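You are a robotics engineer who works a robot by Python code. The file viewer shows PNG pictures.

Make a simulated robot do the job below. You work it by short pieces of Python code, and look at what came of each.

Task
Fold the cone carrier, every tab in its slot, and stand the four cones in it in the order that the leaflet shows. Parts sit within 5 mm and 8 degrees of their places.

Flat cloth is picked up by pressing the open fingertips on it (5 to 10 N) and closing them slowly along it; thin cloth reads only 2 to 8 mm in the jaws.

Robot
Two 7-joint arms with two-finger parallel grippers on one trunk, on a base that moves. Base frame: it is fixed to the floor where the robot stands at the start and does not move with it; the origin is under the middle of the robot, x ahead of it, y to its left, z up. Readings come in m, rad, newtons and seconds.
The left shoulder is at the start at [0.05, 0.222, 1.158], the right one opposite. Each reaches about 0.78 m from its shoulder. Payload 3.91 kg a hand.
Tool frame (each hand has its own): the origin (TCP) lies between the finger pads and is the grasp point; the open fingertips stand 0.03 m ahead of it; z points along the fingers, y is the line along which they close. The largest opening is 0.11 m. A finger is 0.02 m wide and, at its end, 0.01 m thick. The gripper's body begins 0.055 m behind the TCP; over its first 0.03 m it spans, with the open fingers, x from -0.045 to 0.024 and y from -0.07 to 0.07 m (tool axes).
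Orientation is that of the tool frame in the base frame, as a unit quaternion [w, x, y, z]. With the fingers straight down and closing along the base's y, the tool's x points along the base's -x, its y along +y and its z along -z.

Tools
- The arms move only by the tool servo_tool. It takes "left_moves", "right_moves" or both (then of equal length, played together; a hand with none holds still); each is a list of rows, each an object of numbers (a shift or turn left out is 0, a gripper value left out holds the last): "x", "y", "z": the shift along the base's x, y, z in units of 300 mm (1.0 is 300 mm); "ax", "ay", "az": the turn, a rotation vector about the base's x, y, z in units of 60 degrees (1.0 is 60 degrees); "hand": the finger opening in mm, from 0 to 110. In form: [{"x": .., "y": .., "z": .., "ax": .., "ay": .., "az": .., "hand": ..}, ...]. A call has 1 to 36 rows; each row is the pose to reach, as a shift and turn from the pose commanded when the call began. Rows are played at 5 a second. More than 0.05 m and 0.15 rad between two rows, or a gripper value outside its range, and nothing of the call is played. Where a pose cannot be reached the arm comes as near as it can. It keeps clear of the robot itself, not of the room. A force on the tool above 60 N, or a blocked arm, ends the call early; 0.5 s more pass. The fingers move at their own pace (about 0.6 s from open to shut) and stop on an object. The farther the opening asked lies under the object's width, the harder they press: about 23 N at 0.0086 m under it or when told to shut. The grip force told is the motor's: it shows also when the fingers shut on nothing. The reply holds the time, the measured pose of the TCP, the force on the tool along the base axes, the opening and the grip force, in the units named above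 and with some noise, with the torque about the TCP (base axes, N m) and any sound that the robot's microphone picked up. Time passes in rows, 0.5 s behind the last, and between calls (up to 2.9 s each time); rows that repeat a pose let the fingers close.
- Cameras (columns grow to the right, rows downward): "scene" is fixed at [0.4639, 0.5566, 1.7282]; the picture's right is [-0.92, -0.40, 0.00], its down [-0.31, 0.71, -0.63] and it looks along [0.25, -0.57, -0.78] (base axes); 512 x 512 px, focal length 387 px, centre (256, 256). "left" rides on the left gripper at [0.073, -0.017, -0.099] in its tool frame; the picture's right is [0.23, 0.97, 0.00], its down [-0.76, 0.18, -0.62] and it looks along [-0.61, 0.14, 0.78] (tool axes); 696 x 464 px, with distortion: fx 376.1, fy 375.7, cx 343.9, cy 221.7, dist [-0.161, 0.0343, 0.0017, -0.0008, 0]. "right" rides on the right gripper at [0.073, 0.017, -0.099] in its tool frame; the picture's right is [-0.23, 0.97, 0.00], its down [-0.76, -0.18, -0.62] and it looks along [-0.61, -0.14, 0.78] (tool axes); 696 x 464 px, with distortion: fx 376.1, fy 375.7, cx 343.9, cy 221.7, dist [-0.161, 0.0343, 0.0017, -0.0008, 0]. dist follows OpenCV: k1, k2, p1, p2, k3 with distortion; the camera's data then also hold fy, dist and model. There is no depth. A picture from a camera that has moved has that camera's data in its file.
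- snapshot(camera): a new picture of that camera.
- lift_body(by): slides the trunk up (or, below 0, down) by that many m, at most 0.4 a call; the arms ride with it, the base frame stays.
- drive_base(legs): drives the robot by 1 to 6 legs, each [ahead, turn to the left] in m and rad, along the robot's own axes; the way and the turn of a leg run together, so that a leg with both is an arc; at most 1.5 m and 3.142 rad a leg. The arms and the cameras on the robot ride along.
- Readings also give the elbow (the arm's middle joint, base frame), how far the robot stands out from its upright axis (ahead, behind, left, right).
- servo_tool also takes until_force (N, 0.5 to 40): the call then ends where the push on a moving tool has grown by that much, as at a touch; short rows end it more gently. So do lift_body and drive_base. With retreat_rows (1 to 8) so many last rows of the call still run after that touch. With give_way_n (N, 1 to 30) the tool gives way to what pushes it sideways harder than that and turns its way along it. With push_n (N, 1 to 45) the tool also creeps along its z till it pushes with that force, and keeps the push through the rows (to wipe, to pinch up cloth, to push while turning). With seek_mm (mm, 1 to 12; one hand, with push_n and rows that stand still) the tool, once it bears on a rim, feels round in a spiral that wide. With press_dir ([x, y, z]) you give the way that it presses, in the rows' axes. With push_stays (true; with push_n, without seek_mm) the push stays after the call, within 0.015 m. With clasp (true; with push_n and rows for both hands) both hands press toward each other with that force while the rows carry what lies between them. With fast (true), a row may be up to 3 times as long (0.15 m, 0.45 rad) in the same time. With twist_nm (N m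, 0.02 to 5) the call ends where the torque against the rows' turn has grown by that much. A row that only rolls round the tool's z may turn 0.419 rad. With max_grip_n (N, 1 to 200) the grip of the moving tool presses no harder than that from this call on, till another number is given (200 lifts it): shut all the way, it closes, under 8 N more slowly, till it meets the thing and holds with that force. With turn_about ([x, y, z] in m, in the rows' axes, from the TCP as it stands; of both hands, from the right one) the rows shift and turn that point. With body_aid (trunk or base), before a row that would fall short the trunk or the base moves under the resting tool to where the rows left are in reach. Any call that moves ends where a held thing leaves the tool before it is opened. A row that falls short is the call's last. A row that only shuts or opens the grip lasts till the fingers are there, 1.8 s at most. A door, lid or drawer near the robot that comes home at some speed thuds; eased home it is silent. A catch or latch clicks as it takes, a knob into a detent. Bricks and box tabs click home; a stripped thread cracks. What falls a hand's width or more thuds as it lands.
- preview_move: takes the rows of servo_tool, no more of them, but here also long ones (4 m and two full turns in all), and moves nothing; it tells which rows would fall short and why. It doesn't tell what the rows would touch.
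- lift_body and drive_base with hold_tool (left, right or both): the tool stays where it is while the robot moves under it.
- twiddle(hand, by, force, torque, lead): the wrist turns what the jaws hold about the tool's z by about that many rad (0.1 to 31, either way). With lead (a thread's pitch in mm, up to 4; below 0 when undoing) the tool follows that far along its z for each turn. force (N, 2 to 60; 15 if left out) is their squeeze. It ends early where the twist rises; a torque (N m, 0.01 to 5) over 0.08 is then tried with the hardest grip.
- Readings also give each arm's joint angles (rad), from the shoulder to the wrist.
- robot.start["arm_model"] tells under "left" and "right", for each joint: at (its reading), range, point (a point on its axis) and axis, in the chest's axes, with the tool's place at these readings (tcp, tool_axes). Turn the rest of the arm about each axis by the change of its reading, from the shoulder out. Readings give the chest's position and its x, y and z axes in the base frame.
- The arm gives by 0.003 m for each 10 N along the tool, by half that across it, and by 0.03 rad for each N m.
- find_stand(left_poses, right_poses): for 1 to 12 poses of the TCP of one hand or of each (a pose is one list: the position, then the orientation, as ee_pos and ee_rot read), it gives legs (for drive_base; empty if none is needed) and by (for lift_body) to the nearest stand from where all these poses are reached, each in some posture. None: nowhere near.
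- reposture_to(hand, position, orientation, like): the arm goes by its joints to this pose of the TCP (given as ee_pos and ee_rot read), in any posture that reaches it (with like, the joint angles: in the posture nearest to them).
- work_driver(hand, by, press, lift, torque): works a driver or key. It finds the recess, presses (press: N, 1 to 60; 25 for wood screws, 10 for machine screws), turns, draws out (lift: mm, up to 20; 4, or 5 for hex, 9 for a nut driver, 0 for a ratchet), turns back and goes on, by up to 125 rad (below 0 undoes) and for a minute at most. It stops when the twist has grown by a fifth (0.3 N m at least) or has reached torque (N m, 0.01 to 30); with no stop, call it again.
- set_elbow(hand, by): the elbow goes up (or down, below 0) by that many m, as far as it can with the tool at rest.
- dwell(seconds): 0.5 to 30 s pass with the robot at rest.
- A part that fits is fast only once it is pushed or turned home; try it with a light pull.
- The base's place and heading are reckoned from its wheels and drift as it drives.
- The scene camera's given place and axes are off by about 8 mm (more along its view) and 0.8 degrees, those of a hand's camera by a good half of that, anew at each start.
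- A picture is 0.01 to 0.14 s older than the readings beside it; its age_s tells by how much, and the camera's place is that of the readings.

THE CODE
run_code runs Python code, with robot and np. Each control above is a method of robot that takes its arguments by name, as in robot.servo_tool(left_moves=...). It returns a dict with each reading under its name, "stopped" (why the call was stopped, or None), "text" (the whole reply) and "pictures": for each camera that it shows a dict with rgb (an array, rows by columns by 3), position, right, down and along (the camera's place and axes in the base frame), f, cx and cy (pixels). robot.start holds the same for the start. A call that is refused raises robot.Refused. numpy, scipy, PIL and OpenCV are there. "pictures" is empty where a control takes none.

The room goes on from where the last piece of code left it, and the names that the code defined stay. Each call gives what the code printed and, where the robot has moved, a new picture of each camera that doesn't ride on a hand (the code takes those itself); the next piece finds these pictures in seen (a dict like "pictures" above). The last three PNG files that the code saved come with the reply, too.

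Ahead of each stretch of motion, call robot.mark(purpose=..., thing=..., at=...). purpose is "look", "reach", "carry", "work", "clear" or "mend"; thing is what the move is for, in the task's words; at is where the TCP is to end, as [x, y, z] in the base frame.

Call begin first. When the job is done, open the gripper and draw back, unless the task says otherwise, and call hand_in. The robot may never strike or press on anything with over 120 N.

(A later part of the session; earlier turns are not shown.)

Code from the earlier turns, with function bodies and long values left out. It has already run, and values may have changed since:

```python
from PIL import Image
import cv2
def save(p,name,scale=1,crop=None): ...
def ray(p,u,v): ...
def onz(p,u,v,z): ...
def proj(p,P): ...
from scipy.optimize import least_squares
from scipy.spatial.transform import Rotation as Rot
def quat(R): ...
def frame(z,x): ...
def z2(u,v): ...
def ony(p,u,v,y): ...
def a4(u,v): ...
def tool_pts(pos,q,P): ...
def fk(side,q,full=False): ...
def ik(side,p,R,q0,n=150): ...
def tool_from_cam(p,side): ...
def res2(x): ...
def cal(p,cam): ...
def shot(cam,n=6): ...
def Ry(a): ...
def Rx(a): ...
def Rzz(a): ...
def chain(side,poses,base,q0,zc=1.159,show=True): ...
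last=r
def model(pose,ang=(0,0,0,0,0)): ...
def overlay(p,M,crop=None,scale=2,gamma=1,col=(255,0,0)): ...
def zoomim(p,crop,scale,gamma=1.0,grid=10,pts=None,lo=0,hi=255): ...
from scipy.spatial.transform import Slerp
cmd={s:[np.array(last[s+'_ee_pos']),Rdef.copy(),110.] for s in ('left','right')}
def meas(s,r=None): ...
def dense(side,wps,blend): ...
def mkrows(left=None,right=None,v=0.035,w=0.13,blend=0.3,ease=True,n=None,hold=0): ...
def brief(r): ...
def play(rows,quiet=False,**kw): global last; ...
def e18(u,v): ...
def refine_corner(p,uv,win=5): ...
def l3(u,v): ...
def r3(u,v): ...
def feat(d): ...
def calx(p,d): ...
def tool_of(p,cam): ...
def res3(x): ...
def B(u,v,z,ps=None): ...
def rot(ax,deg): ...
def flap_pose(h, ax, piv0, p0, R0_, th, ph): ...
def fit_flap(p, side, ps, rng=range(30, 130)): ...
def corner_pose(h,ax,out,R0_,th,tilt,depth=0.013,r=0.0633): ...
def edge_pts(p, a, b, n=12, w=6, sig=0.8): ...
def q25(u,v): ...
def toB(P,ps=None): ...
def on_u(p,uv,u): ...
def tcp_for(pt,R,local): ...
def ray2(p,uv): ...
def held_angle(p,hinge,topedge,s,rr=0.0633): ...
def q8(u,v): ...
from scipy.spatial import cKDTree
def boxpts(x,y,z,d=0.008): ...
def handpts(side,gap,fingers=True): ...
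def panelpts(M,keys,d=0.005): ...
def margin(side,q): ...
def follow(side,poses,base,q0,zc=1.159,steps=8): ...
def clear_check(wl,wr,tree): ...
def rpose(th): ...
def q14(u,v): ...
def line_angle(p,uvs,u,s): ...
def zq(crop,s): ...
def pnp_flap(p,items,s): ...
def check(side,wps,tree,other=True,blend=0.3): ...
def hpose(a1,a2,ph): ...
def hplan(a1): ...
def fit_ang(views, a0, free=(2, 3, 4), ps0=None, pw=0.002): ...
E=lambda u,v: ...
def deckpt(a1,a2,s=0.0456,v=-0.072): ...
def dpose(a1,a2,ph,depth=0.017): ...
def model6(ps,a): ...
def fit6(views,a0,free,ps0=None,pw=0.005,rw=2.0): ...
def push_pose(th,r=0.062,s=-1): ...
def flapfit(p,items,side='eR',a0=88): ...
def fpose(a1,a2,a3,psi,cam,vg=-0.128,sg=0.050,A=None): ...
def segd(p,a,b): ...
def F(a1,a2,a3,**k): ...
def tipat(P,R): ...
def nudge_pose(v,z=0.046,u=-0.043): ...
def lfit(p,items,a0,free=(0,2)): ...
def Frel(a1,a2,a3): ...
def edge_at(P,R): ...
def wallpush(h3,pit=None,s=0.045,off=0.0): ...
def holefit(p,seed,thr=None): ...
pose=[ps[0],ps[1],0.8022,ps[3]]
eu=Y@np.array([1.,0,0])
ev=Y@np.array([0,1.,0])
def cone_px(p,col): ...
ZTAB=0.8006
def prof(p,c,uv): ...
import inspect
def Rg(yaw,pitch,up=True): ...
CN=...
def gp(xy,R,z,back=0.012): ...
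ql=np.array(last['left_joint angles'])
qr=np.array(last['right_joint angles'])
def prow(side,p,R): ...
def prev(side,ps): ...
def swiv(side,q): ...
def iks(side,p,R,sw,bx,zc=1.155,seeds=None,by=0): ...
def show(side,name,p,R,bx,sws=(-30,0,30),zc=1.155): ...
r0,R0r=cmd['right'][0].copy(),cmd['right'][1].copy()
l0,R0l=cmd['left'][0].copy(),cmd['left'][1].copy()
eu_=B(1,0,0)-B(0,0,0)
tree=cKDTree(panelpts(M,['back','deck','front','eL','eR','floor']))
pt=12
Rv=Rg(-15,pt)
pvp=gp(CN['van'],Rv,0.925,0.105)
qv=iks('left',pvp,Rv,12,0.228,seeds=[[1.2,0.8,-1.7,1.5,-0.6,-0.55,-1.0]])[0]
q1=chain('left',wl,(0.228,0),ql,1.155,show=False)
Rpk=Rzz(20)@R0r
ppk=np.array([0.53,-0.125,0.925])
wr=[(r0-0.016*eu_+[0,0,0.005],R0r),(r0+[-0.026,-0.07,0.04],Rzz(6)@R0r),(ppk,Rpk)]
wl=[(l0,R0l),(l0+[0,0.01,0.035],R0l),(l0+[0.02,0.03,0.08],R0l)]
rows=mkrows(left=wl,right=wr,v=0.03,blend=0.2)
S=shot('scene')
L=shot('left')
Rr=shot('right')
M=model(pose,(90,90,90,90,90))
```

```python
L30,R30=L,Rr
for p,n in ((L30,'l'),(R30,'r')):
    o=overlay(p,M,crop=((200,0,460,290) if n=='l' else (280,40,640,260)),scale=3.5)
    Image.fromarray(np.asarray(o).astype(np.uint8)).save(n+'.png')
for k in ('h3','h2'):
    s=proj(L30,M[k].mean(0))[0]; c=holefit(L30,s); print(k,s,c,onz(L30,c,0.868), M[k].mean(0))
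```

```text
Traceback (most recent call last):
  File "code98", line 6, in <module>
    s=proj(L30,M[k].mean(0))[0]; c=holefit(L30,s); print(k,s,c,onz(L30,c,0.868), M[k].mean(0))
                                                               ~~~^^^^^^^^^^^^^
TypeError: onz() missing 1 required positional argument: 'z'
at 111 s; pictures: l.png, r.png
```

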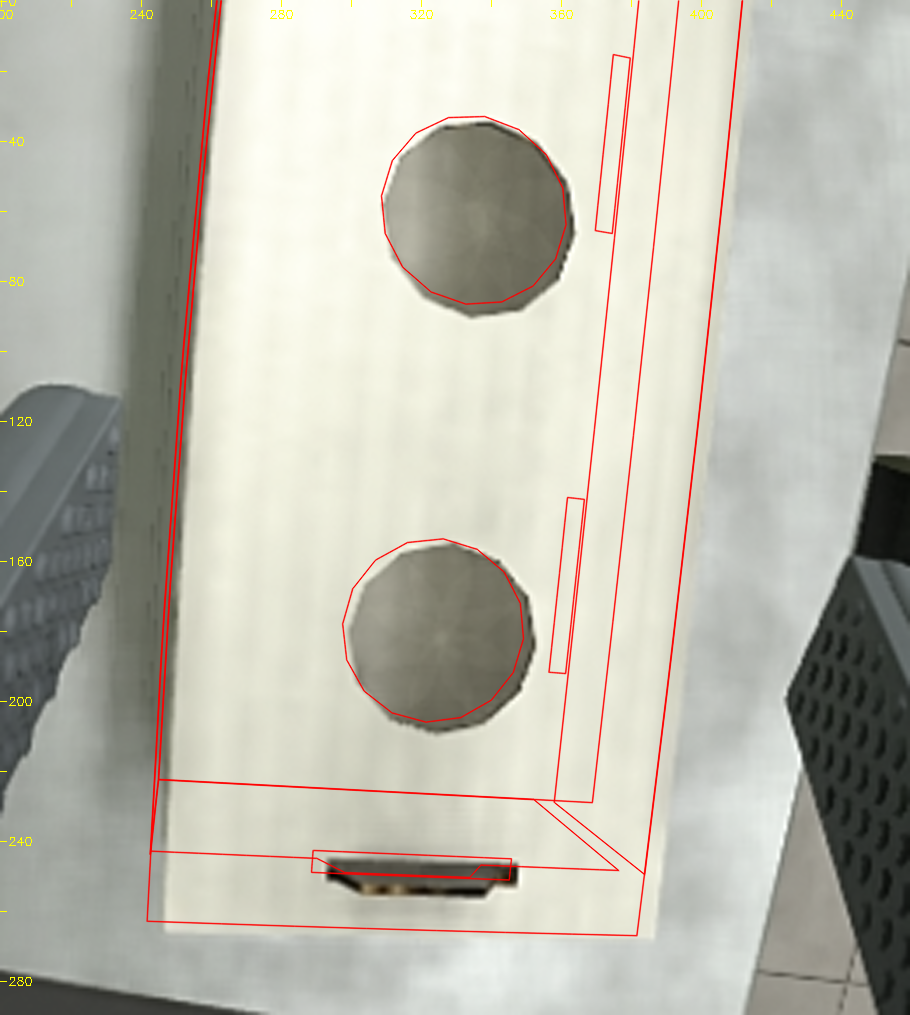

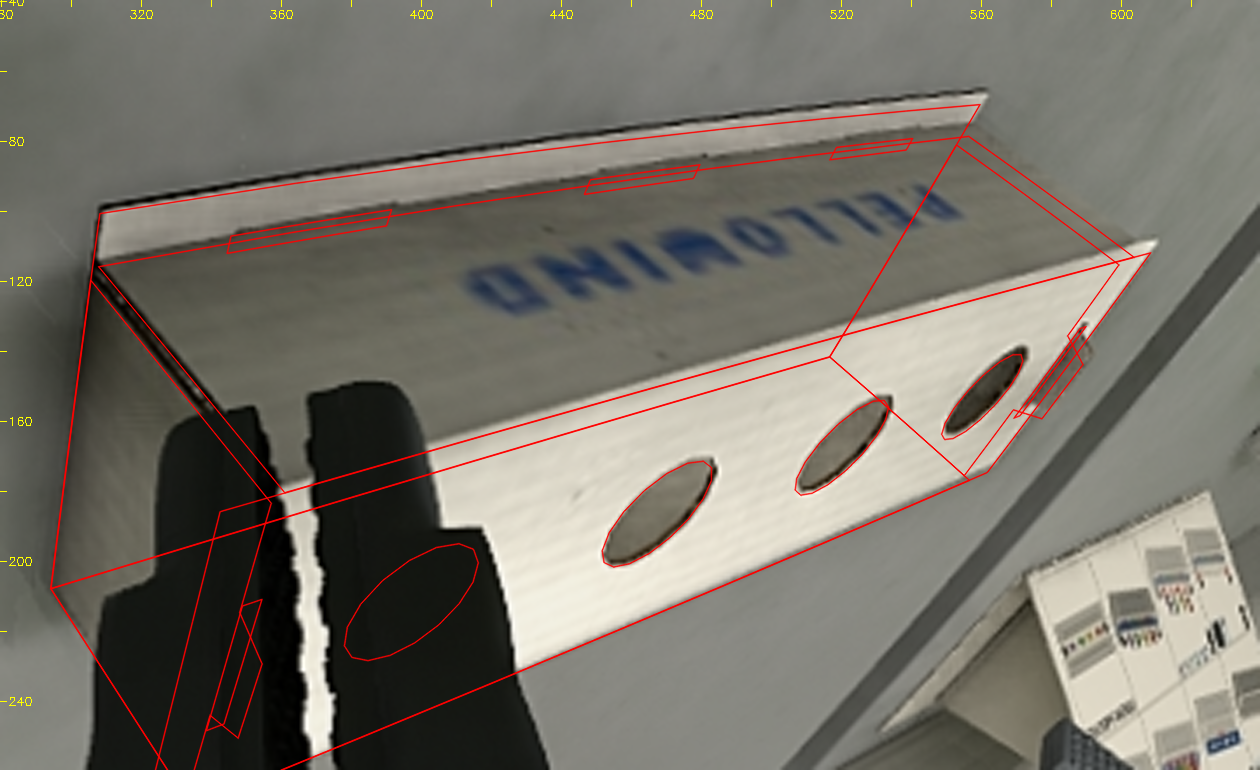

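```python
views=[(L30,[('h3','c',holefit(L30,np.array([325.5,182]))),('h2','c',holefit(L30,np.array([336.5,62.5]))),('deck',3,(247,266.5)),('deck',2,(387,268))]),
       (R30,[('h1','c',(468,186)),('h2','c',(521,166.5)),('h3','c',(561.5,151)),('floor',3,(562,66.5)),('floor',0,(308,99.5)),('deck',2,(610.5,108))])]
a,ps,rms=fit6(views,(90,90,90,90,90),(2,3),rw=0.3); print(a,ps,rms)
M=model6(ps,a); HO={k:M[h].mean(0)[:2] for k,h in zip(('van','cho','pink','mint'),('h3','h2','h1','h0'))}; print(HO, M['h1'].mean(0)[2],M['h3'].mean(0)[2])
pose=list(ps[:4]); A5=a
tree=cKDTree(panelpts(M,['back','deck','front','eL','eR','floor']))
# scene-camera check of cone places
S=shot('scene')
for k,c in CN.items(): print(k,proj(S,np.array([[*c,ZTAB],[*c,ZTAB+0.129]])).round(1))
o=zoomim(S,(70,245,170,370),7,pts=np.vstack([proj(S,np.array([[*c,ZTAB],[*c,ZTAB+0.129]])) for c in CN.values()]))
Image.fromarray(o).save('s.png')
```

```text
[90.     90.     88.7057 91.3539 90.    ] [0.6501 0.0863 0.802  5.7545 0.1879 0.0084] 0.47403866516449406
{'van': array([0.595 , 0.1891]), 'cho': array([0.6023, 0.1175]), 'pink': array([0.6095, 0.0458]), 'mint': array([ 0.6167, -0.0258])} 0.8674589706571091 0.8679313070173272
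van [[141.  322.4]
 [129.5 296. ]]
cho [[108.8 357.1]
 [ 92.8 332.6]]
mint [[121.7 295.5]
 [108.9 267.9]]
pink [[355.4 209.1]
 [363.5 179.9]]
at 111 s; pictures: s.png
```

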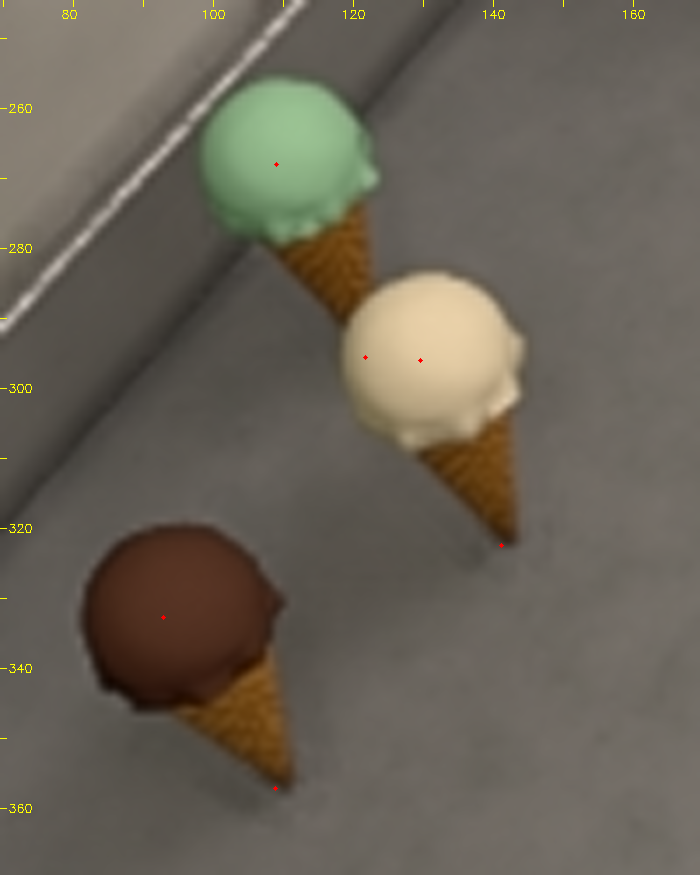

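```python
def sync(r):
    global last; last=r
    for s in ('left','right'): cmd[s][0],cmd[s][1]=meas(s)
robot.mark(purpose='reach',thing='vanilla cone',at=[float(x) for x in pvp])
r=robot.reposture_to(hand='left',position=[float(x) for x in pvp],orientation=[float(x) for x in quat(Rv)],like=[float(x) for x in qv])
last=r; brief(r); print(meas('left')[0]-pvp, np.degrees(Rot.from_matrix(meas('left')[1]@Rv.T).as_rotvec()))
cmd['left'][0],cmd['left'][1]=pvp.copy(),Rv.copy()
L=shot('left'); L31=L
pts=np.vstack([proj(L,np.array([[*c,ZTAB],[*c,ZTAB+0.129]])) for c in (CN['van'],CN['cho'],CN['mint'])]); print(pts)
Image.fromarray(zoomim(L,(0,0,696,464),1.8,pts=pts,grid=50)).save('l.png')
```

```text
stopped: None
t: 113.6
left_ee_pos: [0.8548, 0.2148, 0.9235]
left_ee_rot: [0.082, 0.77, -0.104, 0.624]
left_contact_force: [0.8, 0.2, -0.1]
left_moment: [-0.02, 0.0, 0.03]
left_finger_gap: 0.0745
left_gripper_force: 0.0
left_joint angles: [1.288, 0.848, -1.803, 1.569, -0.545, -0.546, -1.065]
right_ee_pos: [0.5307, -0.1246, 0.9248]
right_ee_rot: [0.134, -0.214, 0.93, 0.268]
right_contact_force: [0.6, 0.7, -0.6]
right_moment: [0.0, 0.03, 0.0]
right_finger_gap: 0.0039
right_gripper_force: 0.1
right_joint angles: [0.724, 1.159, -0.988, 2.443, -1.829, 1.066, -2.442]
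chest position: [0.2281, -0.0009, 1.1528]
[-0.0003  0.0006 -0.0015] [ 0.1904 -0.067  -0.2212]
[[309.044  209.1834]
 [350.2724  42.33  ]
 [140.5069 194.7351]
 [ 99.9907   9.2837]
 [345.3661 126.1357]
 [385.3776 -12.2169]]
at 114 s; pictures: scene, l.png
```

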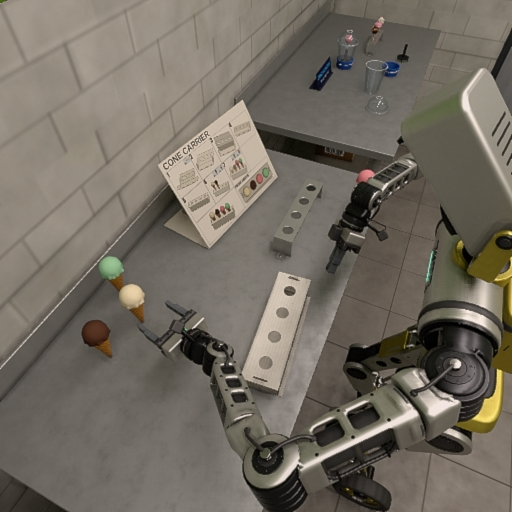

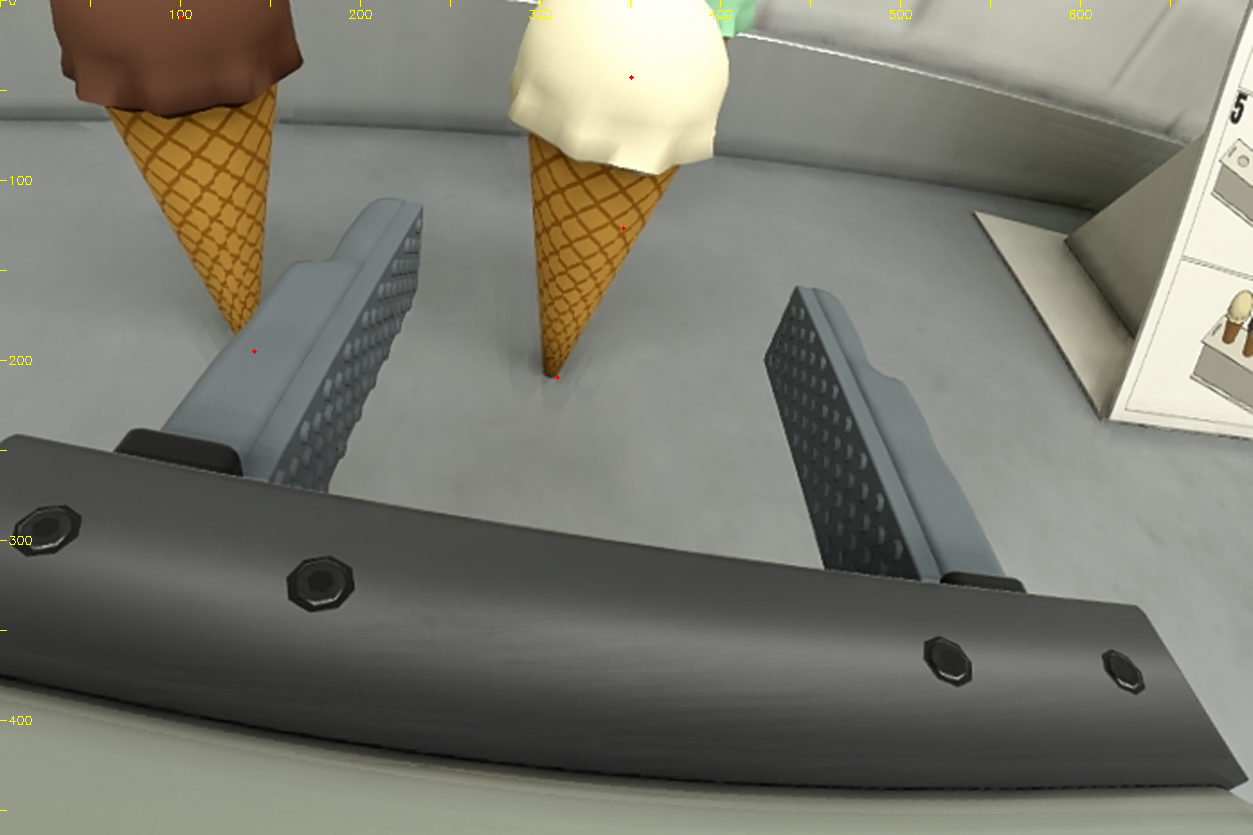

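```python
def waffle_edges(p,box):
    im=np.asarray(p['rgb'],float); R_,G_,B_=im[...,0],im[...,1],im[...,2]
    sat=(R_-B_)/(R_+B_+1); m=(sat>0.25)&(G_>0.5*R_)&(G_<0.9*R_)
    mm=np.zeros_like(m); x0,y0,x1,y1=box; mm[y0:y1,x0:x1]=m[y0:y1,x0:x1]
    mm=cv2.morphologyEx(mm.astype(np.uint8),cv2.MORPH_CLOSE,np.ones((5,5),np.uint8))
    n,lab,st,_=cv2.connectedComponentsWithStats(mm); k=1+np.argmax(st[1:,4]); mm=lab==k
    Ls=[];Rs=[]
    for y in range(y0,y1):
        xs=np.nonzero(mm[y])[0]
        if len(xs)>3: Ls.append((xs[0]-0.5,y)); Rs.append((xs[-1]+0.5,y))
    return np.array(Ls),np.array(Rs)
def raydist(p,uv,c,ax=np.array([0,0,1.])):
    # closest approach of pixel rays to the axis through c: distance and height along it
    o=np.array(p['position']); D=np.array([ray(p,*q) for q in uv]); 
    if D.ndim==3: D=D[:,-1]
    D/=np.linalg.norm(D,axis=1)[:,None]; n=np.cross(D,ax); nn=np.linalg.norm(n,axis=1); d=((c-o)@n.T)/nn
    h=np.einsum('ij,ij->i',np.cross(c-o,D),n)/nn**2
    return d,h,D
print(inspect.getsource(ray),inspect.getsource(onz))
Le,Re=waffle_edges(L,(285,70,385,215)); print(Le[[0,-1]],Re[[0,-1]])
Image.fromarray(zoomim(L,(270,0,420,220),5,pts=np.vstack([Le[::3],Re[::3]]))).save('l.png')
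```

```text
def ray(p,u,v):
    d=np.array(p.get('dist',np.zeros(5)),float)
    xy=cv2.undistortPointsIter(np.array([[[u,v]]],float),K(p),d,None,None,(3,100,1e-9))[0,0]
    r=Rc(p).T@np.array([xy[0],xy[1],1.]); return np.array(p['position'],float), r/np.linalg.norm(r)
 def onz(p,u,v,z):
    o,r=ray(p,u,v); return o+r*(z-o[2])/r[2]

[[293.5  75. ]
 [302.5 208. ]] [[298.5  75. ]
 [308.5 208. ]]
at 114 s; pictures: l.png
```

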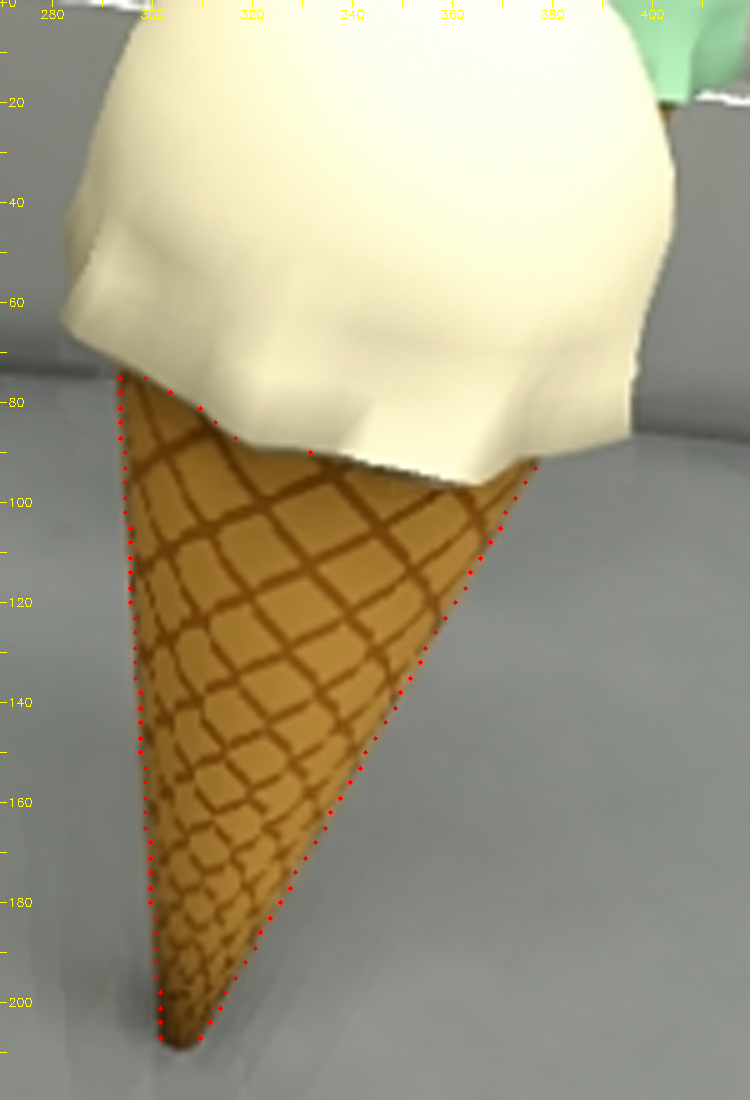

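```python
def conres(p,uv,c,r0,k,ax=np.array([0,0,1.])):
    o=np.array(p['position']); D=np.array([ray(p,*q)[1] for q in uv]); t=np.linspace(0.08,0.5,2101)
    P=o+D[:,None,:]*t[None,:,None]-c; h=P@ax; rad=np.linalg.norm(P-h[...,None]*ax,axis=2); f=rad-(r0+k*h); i=f.argmin(1)
    return f[np.arange(len(D)),i],h[np.arange(len(D)),i]
tip=onz(L,305.7,209.5,ZTAB); o=np.array(L['position']); hd=(tip-o)[:2]; hd/=np.linalg.norm(hd); print('tip near edge',tip,'centre',tip[:2]+0.002*hd)
uv=np.vstack([Le[(Le[:,1]>78)&(Le[:,1]<203)][::3],Re[(Re[:,1]>99)&(Re[:,1]<203)][::3]])
c0=tip[:2]+0.002*hd; lat=np.array([-hd[1],hd[0]])
def f(x):
    ax=np.r_[x[3]*lat,1]; ax/=np.linalg.norm(ax); return conres(L,uv,np.r_[c0+x[0]*lat,ZTAB],x[1],x[2],ax)[0]*1000
so=least_squares(f,[0,0.002,0.2,0],x_scale=[1e-3,1e-3,1e-2,1e-2],diff_step=None); print(so.x,np.std(so.fun), c0+so.x[0]*lat)
cv=c0+so.x[0]*lat
# frill: side extremes and near edge
for q in ((281.5,63),(395.5,86.5),(404.5,38),(282.5,47)):
    oo,d=ray(L,*q); t=((cv-oo[:2])@d[:2])/(d[:2]@d[:2]); P=oo+t*d; print(q,'r %.4f z %.4f'%(np.linalg.norm(P[:2]-cv),P[2]-ZTAB))
for q in ((365,96.5),(340,91.5),(320,88)):
    oo,d=ray(L,*q); t=np.linspace(0.1,0.25,1500); P=oo+t[:,None]*d; rr=np.linalg.norm(P[:,:2]-cv,axis=1)
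    print(q,[ (r_,round(P[np.argmax(rr<r_),2]-ZTAB,4)) for r_ in (0.027,0.031)])
print('choc',onz(L,133.5,187,ZTAB))
```

```text
tip near edge [0.9563 0.1895 0.8006] centre [0.9582 0.1889]
[ 0.0006  0.0027  0.19   -0.0022] 0.1692037223847771 [0.9584 0.1895]
(281.5, 63) r 0.0293 z 0.1107
(395.5, 86.5) r 0.0317 z 0.1142
(404.5, 38) r 0.0277 z 0.1398
(282.5, 47) r 0.0299 z 0.1196
(365, 96.5) [(0.027, np.float64(0.1132)), (0.031, np.float64(0.1162))]
(340, 91.5) [(0.027, np.float64(0.1153)), (0.031, np.float64(0.1177))]
(320, 88) [(0.027, np.float64(0.1143)), (0.031, np.float64(0.1167))]
choc [0.9814 0.3111 0.8006]
at 114 s; pictures: none, as the robot has not moved
```

```python
CN['van']=cv.copy(); CR0,CK=0.0027,0.19
ZG=0.895
pg=gp(CN['van'],Rv,ZG)
wl=[(gp(CN['van'],Rv,ZG+0.002,0.062),Rv,60),(pg,Rv,58)]
chain('left',[(w[0],w[1]) for w in wl],(0.228,0),last['left_joint angles'],1.153)
robot.mark(purpose='reach',thing='vanilla cone',at=[float(x) for x in pg])
r=play(mkrows(left=wl,v=0.02,blend=0.25))
L=shot('left'); L32=L
def conepts(c,ax=np.array([0,0,1.]),hs=(0,0.03,0.06,0.09,0.111)):
    a=np.cross(ax,[1,0,0]);a/=np.linalg.norm(a);b=np.cross(ax,a)
    return np.array([c+h*ax+(CR0+CK*h)*(a*np.cos(t)+b*np.sin(t)) for h in hs for t in np.linspace(0,2*np.pi,24,endpoint=False)])
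Image.fromarray(zoomim(L,(150,0,550,380),2.6,pts=proj(L,conepts(np.r_[CN['van'],ZTAB])),grid=20)).save('l.png')
S=shot('scene'); save(S,'s.png',6,crop=(70,245,210,375))
```

```text
left [0.898 0.206 0.897] [ 1.21  0.69 -1.74  1.29 -0.67 -0.45 -0.94] err 0.0001 elbow [0.5  0.4  1.07]
left [0.947 0.193 0.895] [ 1.19  0.51 -1.65  0.97 -0.8  -0.3  -0.83] err 0.0000 elbow [0.53 0.35 1.05]
stopped: None
t: 115.6
left_ee_pos: [0.9468, 0.1922, 0.8945]
left_ee_rot: [0.082, 0.77, -0.102, 0.624]
left_contact_force: [-0.2, -0.4, 0.4]
left_moment: [0.0, -0.02, -0.05]
left_finger_gap: 0.0583
left_gripper_force: 0.0
left_joint angles: [1.178, 0.506, -1.634, 0.969, -0.808, -0.3, -0.843]
right_ee_pos: [0.5306, -0.1245, 0.9248]
right_ee_rot: [0.134, -0.214, 0.93, 0.268]
right_contact_force: [0.4, -0.1, 0.4]
right_moment: [-0.03, -0.01, 0.0]
right_finger_gap: 0.0039
right_gripper_force: 0.1
right_joint angles: [0.724, 1.159, -0.988, 2.443, -1.829, 1.066, -2.442]
left joints allow a turn about the tool's z of: [2.793, -6.283]
chest position: [0.228, -0.0009, 1.1528]
left meas-cmd mm [ 0.  -0.4 -0.5] deg [ 0. -0. -0.]
right meas-cmd mm [ 0.6  0.5 -0.2] deg [ 0.3 -0.2 -0.2]
at 116 s; pictures: scene, l.png, s.png
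```

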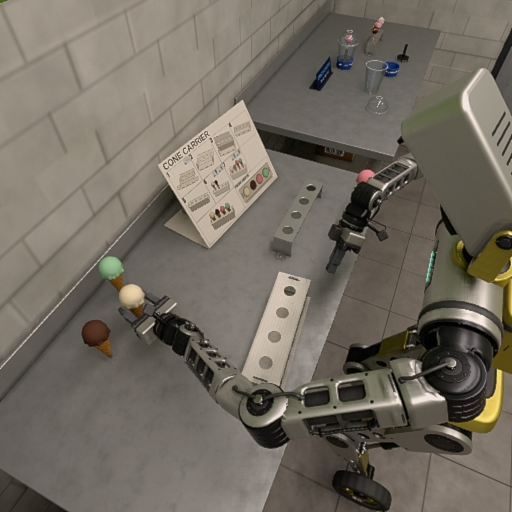

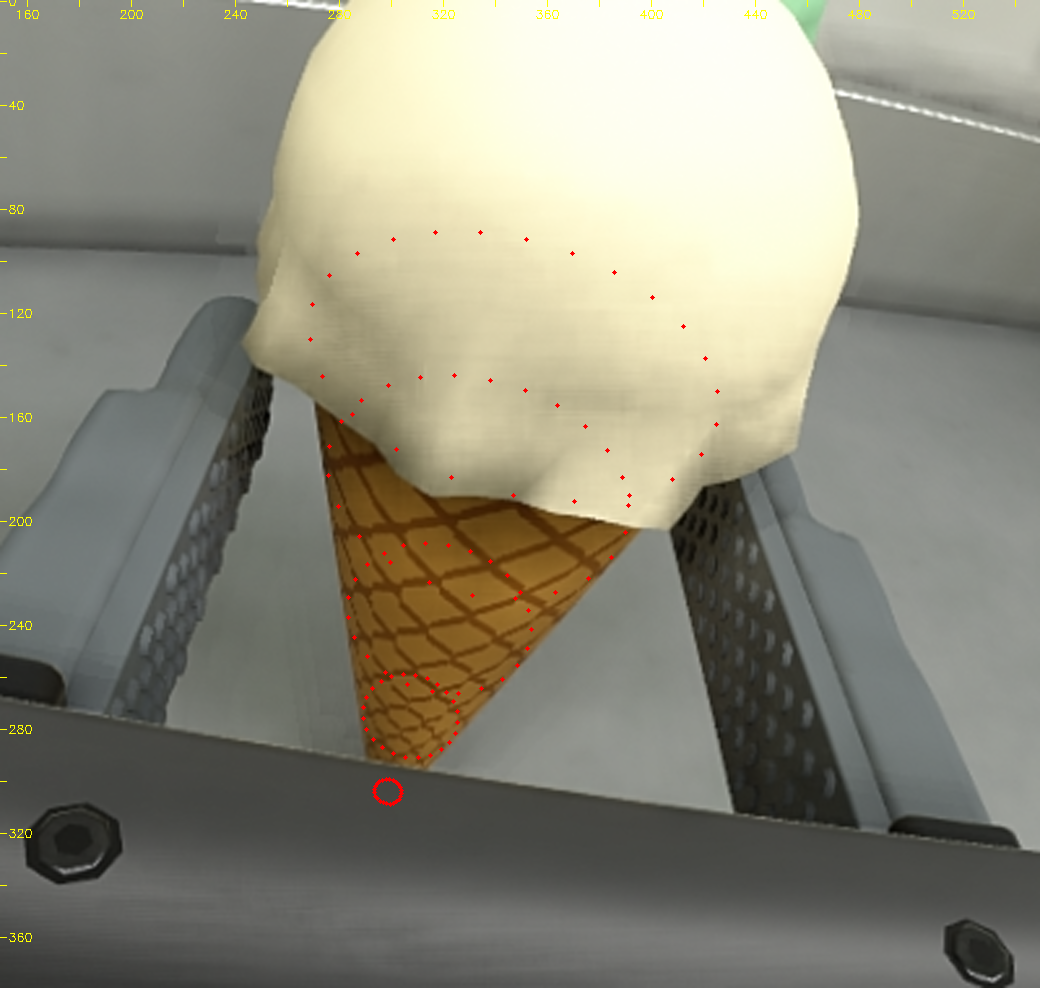

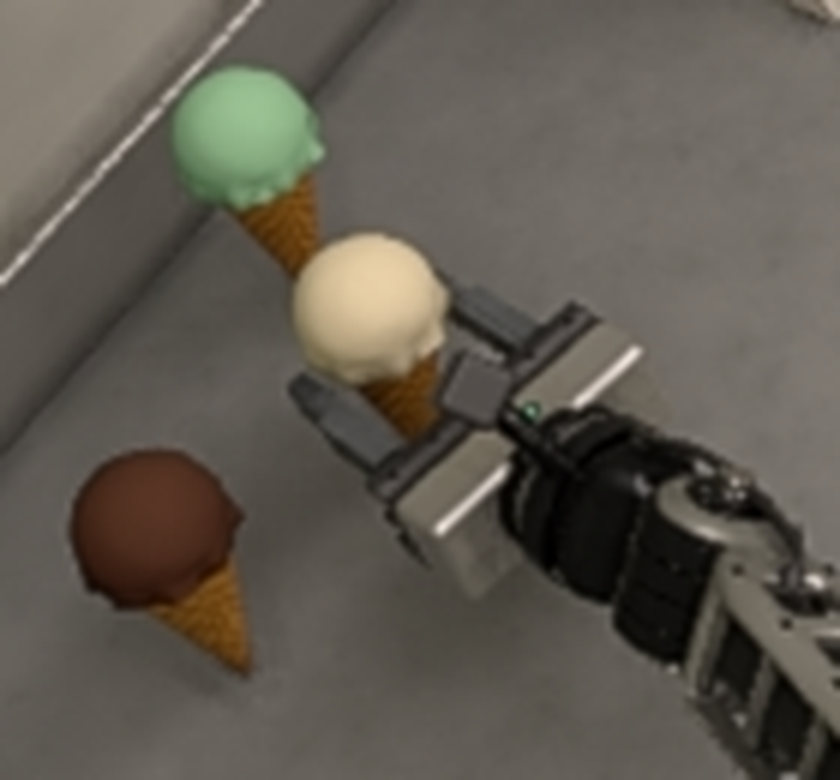

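```python
robot.mark(purpose='reach',thing='vanilla cone',at=[float(x) for x in pg])
r=play({'left_moves':[{'hand':0}]},max_grip_n=5)
print(r['text'][:700])
L=shot('left'); L33=L
Image.fromarray(zoomim(L,(150,0,550,380),2.6,pts=proj(L,conepts(np.r_[CN['van'],ZTAB])),grid=20)).save('l.png')
```

```text
stopped: None
t: 117.8
left_ee_pos: [0.9468, 0.1923, 0.8946]
left_ee_rot: [0.082, 0.77, -0.102, 0.625]
left_contact_force: [-0.7, 0.4, 0.6]
left_mean force: [0.1, -0.05, 0.09]
left_moment: [-0.02, 0.02, -0.02]
left_finger_gap: 0.0434
left_gripper_force: 3.5
left_joint angles: [1.178, 0.508, -1.634, 0.97, -0.806, -0.3, -0.843]
right_ee_pos: [0.5306, -0.1246, 0.9247]
right_ee_rot: [0.134, -0.214, 0.93, 0.268]
right_contact_force: [-0.7, -0.1, -0.2]
right_mean force: [-0.02, 0.01, 0.09]
right_moment: [0.01, 0.0, -0.01]
right_finger_gap: 0.0039
right_gripper_force: 0.1
right_joint angles: [0.724, 1.159, -0.988, 2.443, -1.829, 1.066, -2.442]
left joints allow a turn about the tool's z of: [2.793, -6.283]
chest position: [0.2281, -0.0009, 1.1528]
left meas-cmd mm [ 0.  -0.3 -0.4] deg [ 0.  -0.1 -0. ]
right meas-cmd mm [ 0.6  0.4 -0.3] deg [ 0.3 -0.2 -0.2]
t: 117.8
left_ee_pos: [0.9468, 0.1923, 0.8946]
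left_ee_rot: [0.082, 0.77, -0.102, 0.625]
left_contact_force: [-0.7, 0.4, 0.6]
left_mean force: [0.1, -0.05, 0.09]
left_moment: [-0.02, 0.02, -0.02]
left_finger_gap: 0.0434
left_gripper_force: 3.5
left_joint angles: [1.178, 0.508, -1.634, 0.97, -0.806, -0.3, -0.843]
left_elbow: [0.5265, 0.3494, 1.0464]
right_ee_pos: [0.5306, -0.1246, 0.9247]
right_ee_rot: [0.134, -0.214, 0.93, 0.268]
right_contact_force: [-0.7, -0.1, -0.2]
right_mean force: [-0.02, 0.01, 0.09]
right_moment: [0.01, 0.0, -0.01]
right_finger_gap: 0.0039
right_gripper_force: 0.1
right_joint angles: [0.724, 1.159, -0.988, 2.443, -1.829, 1.066, -2.442]
right_elbow: [0.3768, -0.486, 1.
at 118 s; pictures: scene, l.png
```

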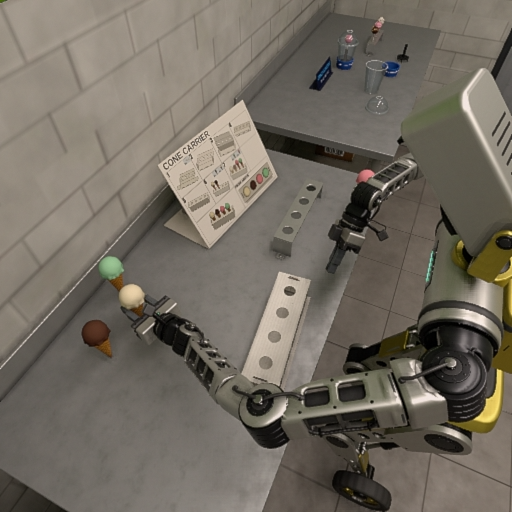

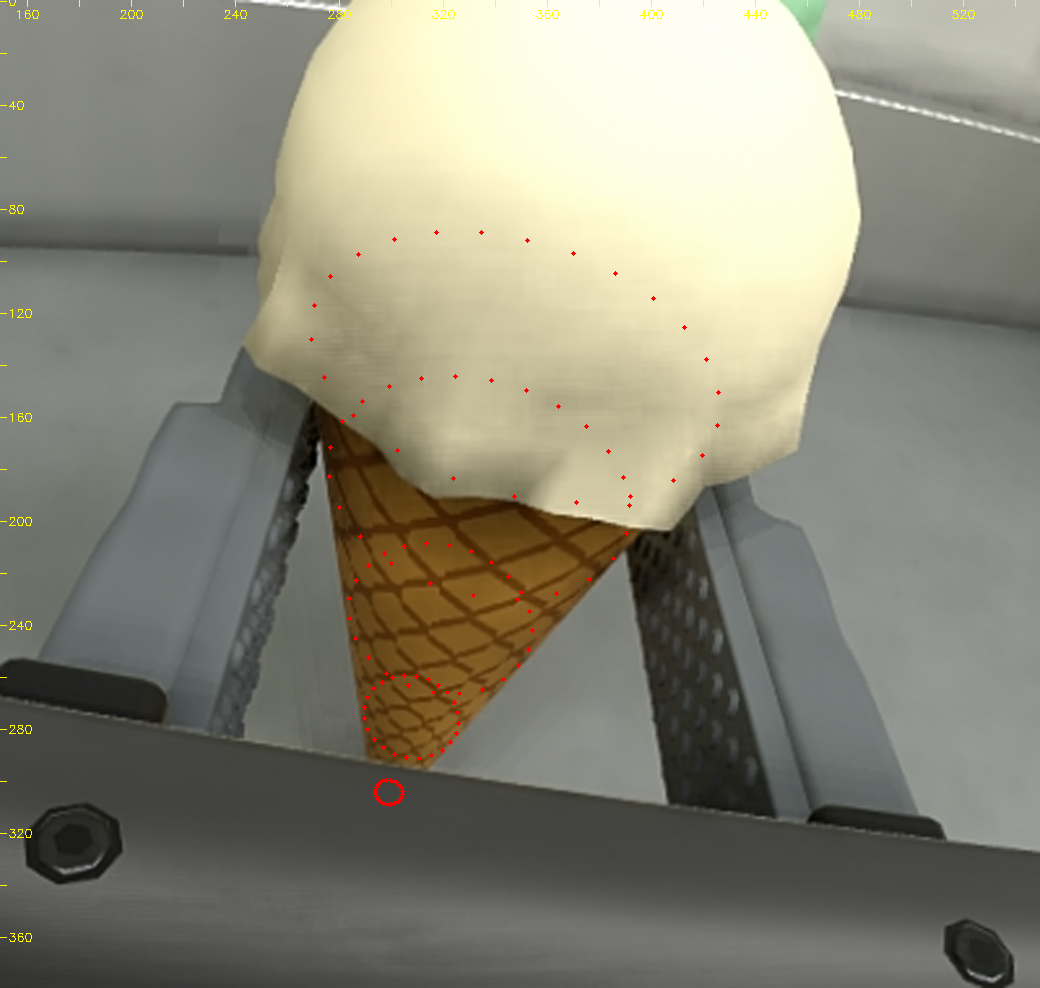

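```python
def simrows(side,rows,bx=None,zc=None,q0=None,every=1,obst=None,show=True):
    ch=np.array(last['chest position']) if bx is None else np.array([bx,0,zc or last['chest position'][2]])
    q=np.array(last[side+'_joint angles'] if q0 is None else q0); out=[]
    for i,w in enumerate(rows[side+'_moves']):
        p=cmd[side][0]+0.3*np.array([w.get(k,0) for k in 'xyz']); R=Rot.from_rotvec(np.pi/3*np.array([w.get(k,0) for k in('ax','ay','az')])).as_matrix()@cmd[side][1]
        p0,R0_=fk(side,q); rv=Rot.from_matrix(R@R0_.T).as_rotvec(); qo=q.copy()
        for t in (0.25,0.5,0.75,1): q,e=ik(side,p0+(p-ch-p0)*t,Rot.from_rotvec(rv*t).as_matrix()@R0_,q,40)
        P=fk(side,q,True)[2]+ch; s=''
        if obst is not None:
            arm=np.vstack([P[a]+(P[b]-P[a])*np.linspace(0,1,20)[:,None] for a,b in((1,3),(3,5))])
            s=' armclr %.3f handclr %.3f'%(obst.query(arm)[0].min()-0.055,obst.query(handpts(side,w.get('hand',cmd[side][2]) or 44)@R.T+p)[0].min())
        if show and (i%every==0 or i==len(rows[side+'_moves'])-1): print(i,np.round(p,3),np.round(q,2),'dq %.2f e %.4f'%(np.abs(q-qo).max(),e),'elb',np.round(P[3],2),s)
    return q
# cone in tool frame
pm,Rm=meas('left'); CT=Rm.T@(np.r_[CN['van'],ZTAB]-pm); CA=Rm.T@[0,0,1]; print(CT,CA)
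def tcp_for(tip,R): return np.array(tip)-R@CT
for yw in (-30,-42,-55):
    Rp=Rg(yw,12); ph=tcp_for([*HO['van'],0.885],Rp)
    wl=[(cmd['left'][0]+[-0.005,0,0.03],Rv),((cmd['left'][0]+ph)/2+[0,0.0,0.045],Rg((yw-15)/2,12)),(ph,Rp),(tcp_for([*HO['van'],0.803],Rp),Rp)]
    print(yw); rows=mkrows(left=wl); simrows('left',rows,every=3,obst=tree)
```

```text
[-0.0895 -0.0002  0.031 ] [ 0.9786 -0.0012 -0.2058]
-30
0 [0.945 0.193 0.906] [ 1.22  0.54 -1.68  1.03 -0.72 -0.32 -0.89] dq 0.09 e 0.0001 elb [0.53 0.36 1.06]  armclr 0.074 handclr 0.070
3 [0.872 0.193 0.948] [ 1.37  0.8  -1.84  1.53 -0.48 -0.49 -1.08] dq 0.17 e 0.0001 elb [0.49 0.42 1.1 ]  armclr 0.078 handclr 0.077
6 [0.778 0.194 0.975] [ 1.45  1.05 -1.91  1.97 -0.44 -0.58 -1.19] dq 0.13 e 0.0001 elb [0.44 0.47 1.13]  armclr 0.088 handclr 0.084
9 [0.681 0.194 0.981] [ 1.41  1.3  -1.96  2.3  -0.56 -0.62 -1.24] dq 0.10 e 0.0001 elb [0.37 0.5  1.13]  armclr 0.105 handclr 0.077
12 [0.588 0.195 0.965] [ 1.32  1.5  -2.13  2.48 -0.98 -0.63 -1.09] dq 0.24 e 0.0053 elb [0.31 0.52 1.13]  armclr 0.127 handclr 0.064
15 [0.585 0.195 0.897] [ 1.18  1.34 -2.2   2.33 -1.19 -0.81 -0.95] dq 0.03 e 0.0000 elb [0.35 0.51 1.11]  armclr 0.093 handclr 0.008
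-42
0 [0.945 0.193 0.906] [ 1.22  0.54 -1.68  1.03 -0.72 -0.32 -0.89] dq 0.09 e 0.0001 elb [0.53 0.36 1.06]  armclr 0.074 handclr 0.070
3 [0.872 0.193 0.948] [ 1.36  0.81 -1.81  1.52 -0.54 -0.42 -1.05] dq 0.17 e 0.0001 elb [0.49 0.42 1.1 ]  armclr 0.080 handclr 0.078
6 [0.779 0.195 0.975] [ 1.42  1.08 -1.87  1.92 -0.55 -0.43 -1.12] dq 0.12 e 0.0001 elb [0.43 0.48 1.12]  armclr 0.093 handclr 0.084
9 [0.682 0.196 0.981] [ 1.35  1.35 -1.86  2.22 -0.75 -0.36 -1.09] dq 0.09 e 0.0002 elb [0.36 0.51 1.13]  armclr 0.111 handclr 0.076
12 [0.589 0.197 0.964] [ 1.19  1.58 -1.91  2.4  -1.37 -0.33 -0.69] dq 0.28 e 0.0000 elb [0.29 0.52 1.14]  armclr 0.130 handclr 0.064
15 [0.586 0.197 0.897] [ 1.08  1.42 -2.01  2.23 -1.58 -0.52 -0.59] dq 0.03 e 0.0000 elb [0.33 0.51 1.12]  armclr 0.090 handclr 0.007
-55
0 [0.945 0.193 0.906] [ 1.22  0.54 -1.68  1.03 -0.72 -0.32 -0.89] dq 0.09 e 0.0001 elb [0.53 0.36 1.06]  armclr 0.074 handclr 0.070
3 [0.872 0.194 0.948] [ 1.33  0.82 -1.77  1.5  -0.62 -0.35 -1.  ] dq 0.16 e 0.0001 elb [0.49 0.43 1.1 ]  armclr 0.082 handclr 0.078
6 [0.78  0.195 0.975] [ 1.33  1.11 -1.74  1.86 -0.73 -0.24 -1.  ] dq 0.11 e 0.0001 elb [0.42 0.48 1.11]  armclr 0.100 handclr 0.084
9 [0.684 0.197 0.981] [ 0.45  1.31 -0.82  2.12 -1.38  0.05 -0.59] dq 0.70 e 0.0002 elb [0.33 0.5  1.08]  armclr 0.120 handclr 0.076
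12 [0.591 0.199 0.964] [-0.52  1.13  0.12  2.27 -0.95  0.4  -1.25] dq 0.18 e 0.0000 elb [0.23 0.49 1.03]  armclr 0.131 handclr 0.064
15 [0.588 0.199 0.897] [-0.45  0.94 -0.03  2.11 -0.98  0.51 -1.45] dq 0.03 e 0.0000 elb [0.22 0.46 0.99]  armclr 0.091 handclr 0.007
at 118 s; pictures: none, as the robot has not moved
```

```python
Rp=Rg(-40,12); ph=tcp_for([*HO['van'],0.885],Rp)
robot.mark(purpose='carry',thing='vanilla cone',at=[float(x) for x in tcp_for([*HO['van'],0.803],Rp)])
r=play(mkrows(left=[(cmd['left'][0]+[-0.006,0,0.025],Rv)],v=0.01),quiet=True); print(r['stopped'],r['left_finger_gap'],r['left_gripper_force'],r['left_contact_force'])
L=shot('left'); L34=L; pm,Rm=meas('left')
Image.fromarray(zoomim(L,(150,0,550,380),2.6,pts=proj(L,conepts(pm+Rm@CT,Rm@CA)),grid=20)).save('l.png')
S=shot('scene'); save(S,'s.png',6,crop=(70,245,210,375))
```

```text
left meas-cmd mm [ 0.6  0.3 -0.9] deg [ 0.1 -0.1  0.1]
right meas-cmd mm [ 0.6  0.4 -0.3] deg [ 0.3 -0.2 -0.2]
None 0.0434 3.6 [-0.5, -0.2, -1.1]
at 119 s; pictures: scene, l.png, s.png
```

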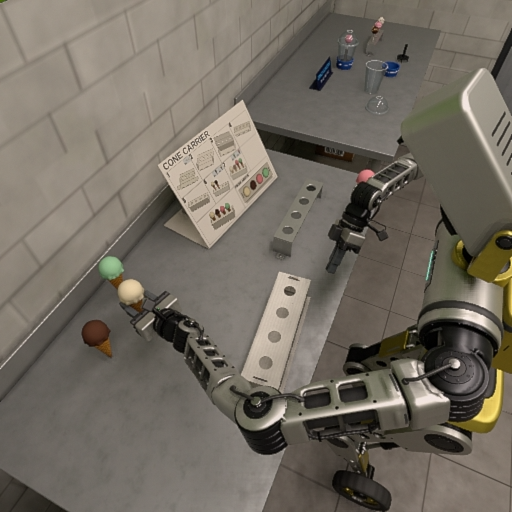

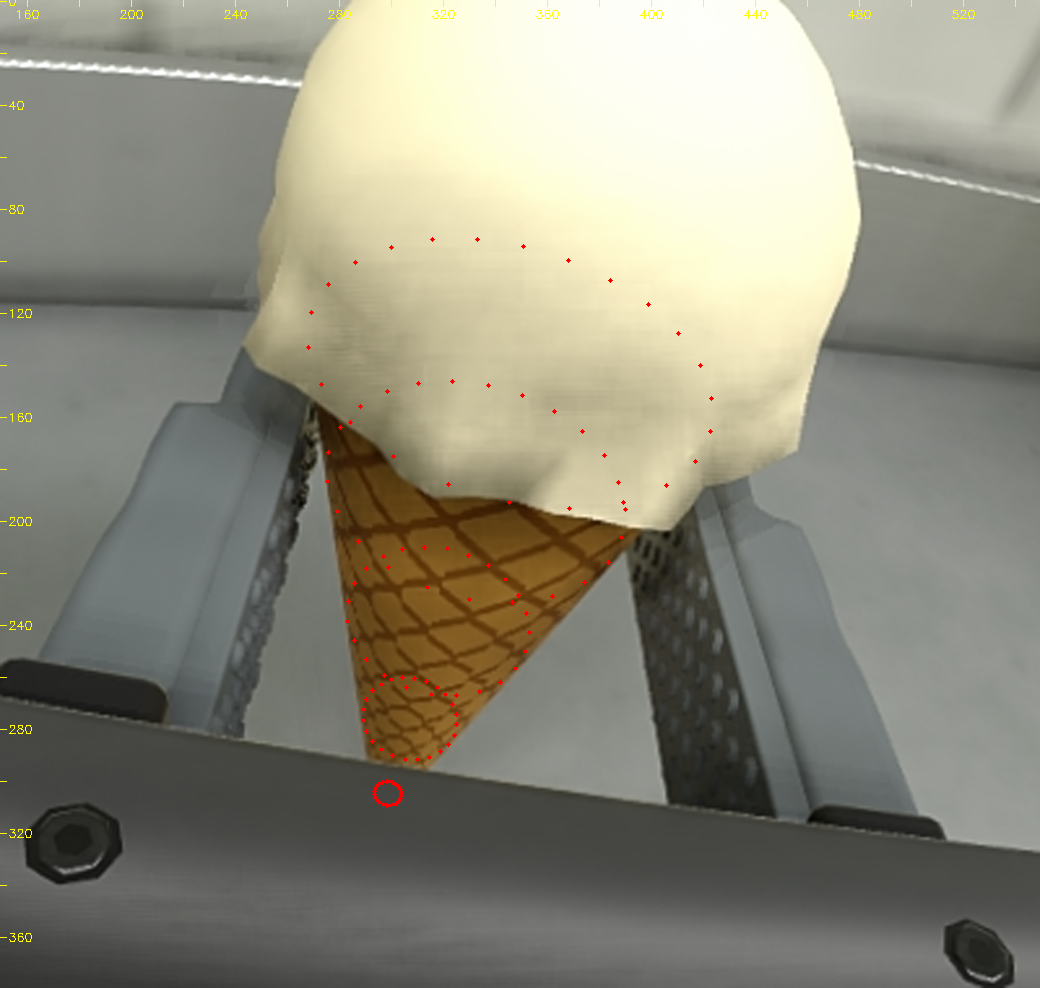

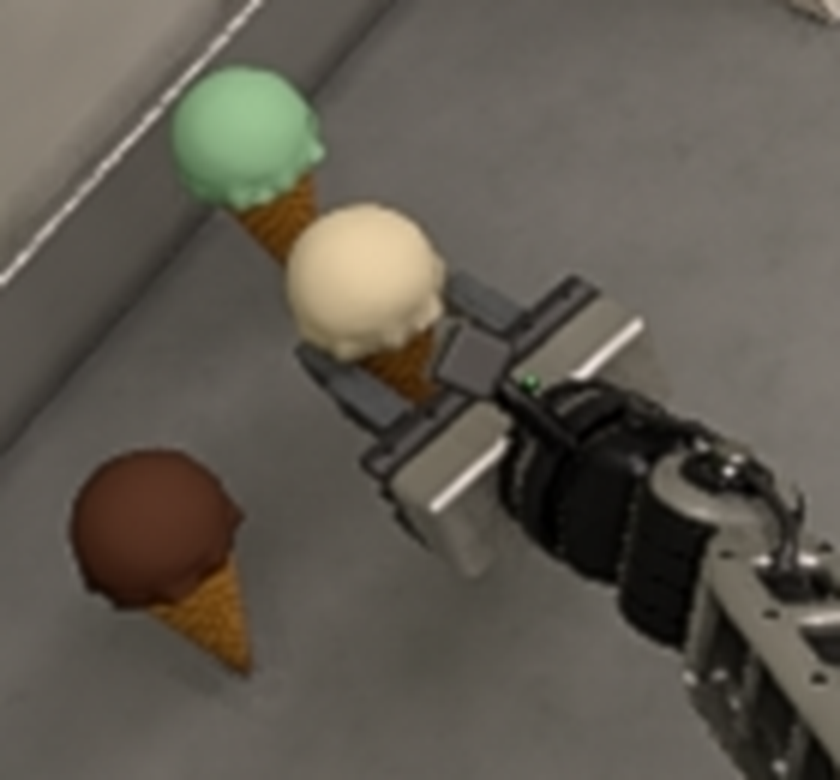

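```python
ph=tcp_for([*HO['van'],0.880],Rp)
wl=[([0.83,0.193,0.975],Rg(-23,12)),([0.66,0.196,0.988],Rg(-36,12)),(ph,Rp)]
rows=mkrows(left=wl,v=0.035,blend=0.4); simrows('left',rows,every=2,obst=tree)
r=play(rows)
L=shot('left'); L35=L; Rr=shot('right'); R35=Rr; pm,Rm=meas('left')
cp=conepts(pm+Rm@CT,Rm@CA)
Image.fromarray(zoomim(L,(150,0,550,380),2.6,pts=proj(L,np.vstack([cp,M['h3'],M['h2']])),grid=20)).save('l.png')
Image.fromarray(zoomim(Rr,(480,80,696,300),4.5,pts=proj(Rr,np.vstack([cp,M['h3'],M['h2']])),grid=20)).save('r.png')
```

```text
0 [0.93  0.193 0.925] [ 1.29  0.61 -1.75  1.17 -0.59 -0.36 -0.98] dq 0.08 e 0.0000 elb [0.52 0.38 1.08]  armclr 0.085 handclr 0.074
2 [0.879 0.193 0.951] [ 1.37  0.79 -1.82  1.49 -0.51 -0.43 -1.06] dq 0.17 e 0.0001 elb [0.5  0.42 1.1 ]  armclr 0.085 handclr 0.082
4 [0.817 0.193 0.972] [ 1.43  0.98 -1.86  1.79 -0.49 -0.45 -1.13] dq 0.14 e 0.0001 elb [0.46 0.46 1.12]  armclr 0.091 handclr 0.090
6 [0.752 0.194 0.981] [ 1.43  1.16 -1.88  2.02 -0.56 -0.43 -1.15] dq 0.11 e 0.0001 elb [0.41 0.49 1.13]  armclr 0.100 handclr 0.083
8 [0.687 0.195 0.985] [ 1.39  1.34 -1.88  2.22 -0.68 -0.38 -1.13] dq 0.10 e 0.0001 elb [0.36 0.51 1.13]  armclr 0.113 handclr 0.082
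10 [0.621 0.196 0.981] [ 1.29  1.51 -1.89  2.38 -0.97 -0.34 -0.98] dq 0.18 e 0.0000 elb [0.31 0.52 1.14]  armclr 0.128 handclr 0.074
12 [0.586 0.197 0.974] [ 1.24  1.6  -1.93  2.45 -1.21 -0.34 -0.84] dq 0.08 e 0.0001 elb [0.28 0.52 1.14]  armclr 0.139 handclr 0.074
stopped: None
t: 122.3
left_ee_pos: [0.5862, 0.1959, 0.9746]
left_ee_rot: [0.218, 0.728, -0.266, 0.593]
left_contact_force: [0.2, 0.5, -0.3]
left_moment: [0.0, 0.03, 0.0]
left_finger_gap: 0.0434
left_gripper_force: 4.0
left_joint angles: [1.171, 1.592, -1.873, 2.443, -1.244, -0.347, -0.806]
right_ee_pos: [0.5306, -0.1246, 0.9247]
right_ee_rot: [0.134, -0.214, 0.93, 0.268]
right_contact_force: [-0.1, 0.3, -0.8]
right_moment: [-0.01, -0.02, -0.04]
right_finger_gap: 0.0039
right_gripper_force: 0.1
right_joint angles: [0.721, 1.159, -0.99, 2.442, -1.831, 1.063, -2.443]
left joints allow a turn about the tool's z of: [2.094, -3.84]
chest position: [0.2278, 0.0003, 1.1551]
left meas-cmd mm [ 0.2 -0.6  0.6] deg [-0.3 -0.2 -0.2]
right meas-cmd mm [ 0.6  0.4 -0.3] deg [ 0.3 -0.2 -0.2]
at 122 s; pictures: scene, l.png, r.png
```

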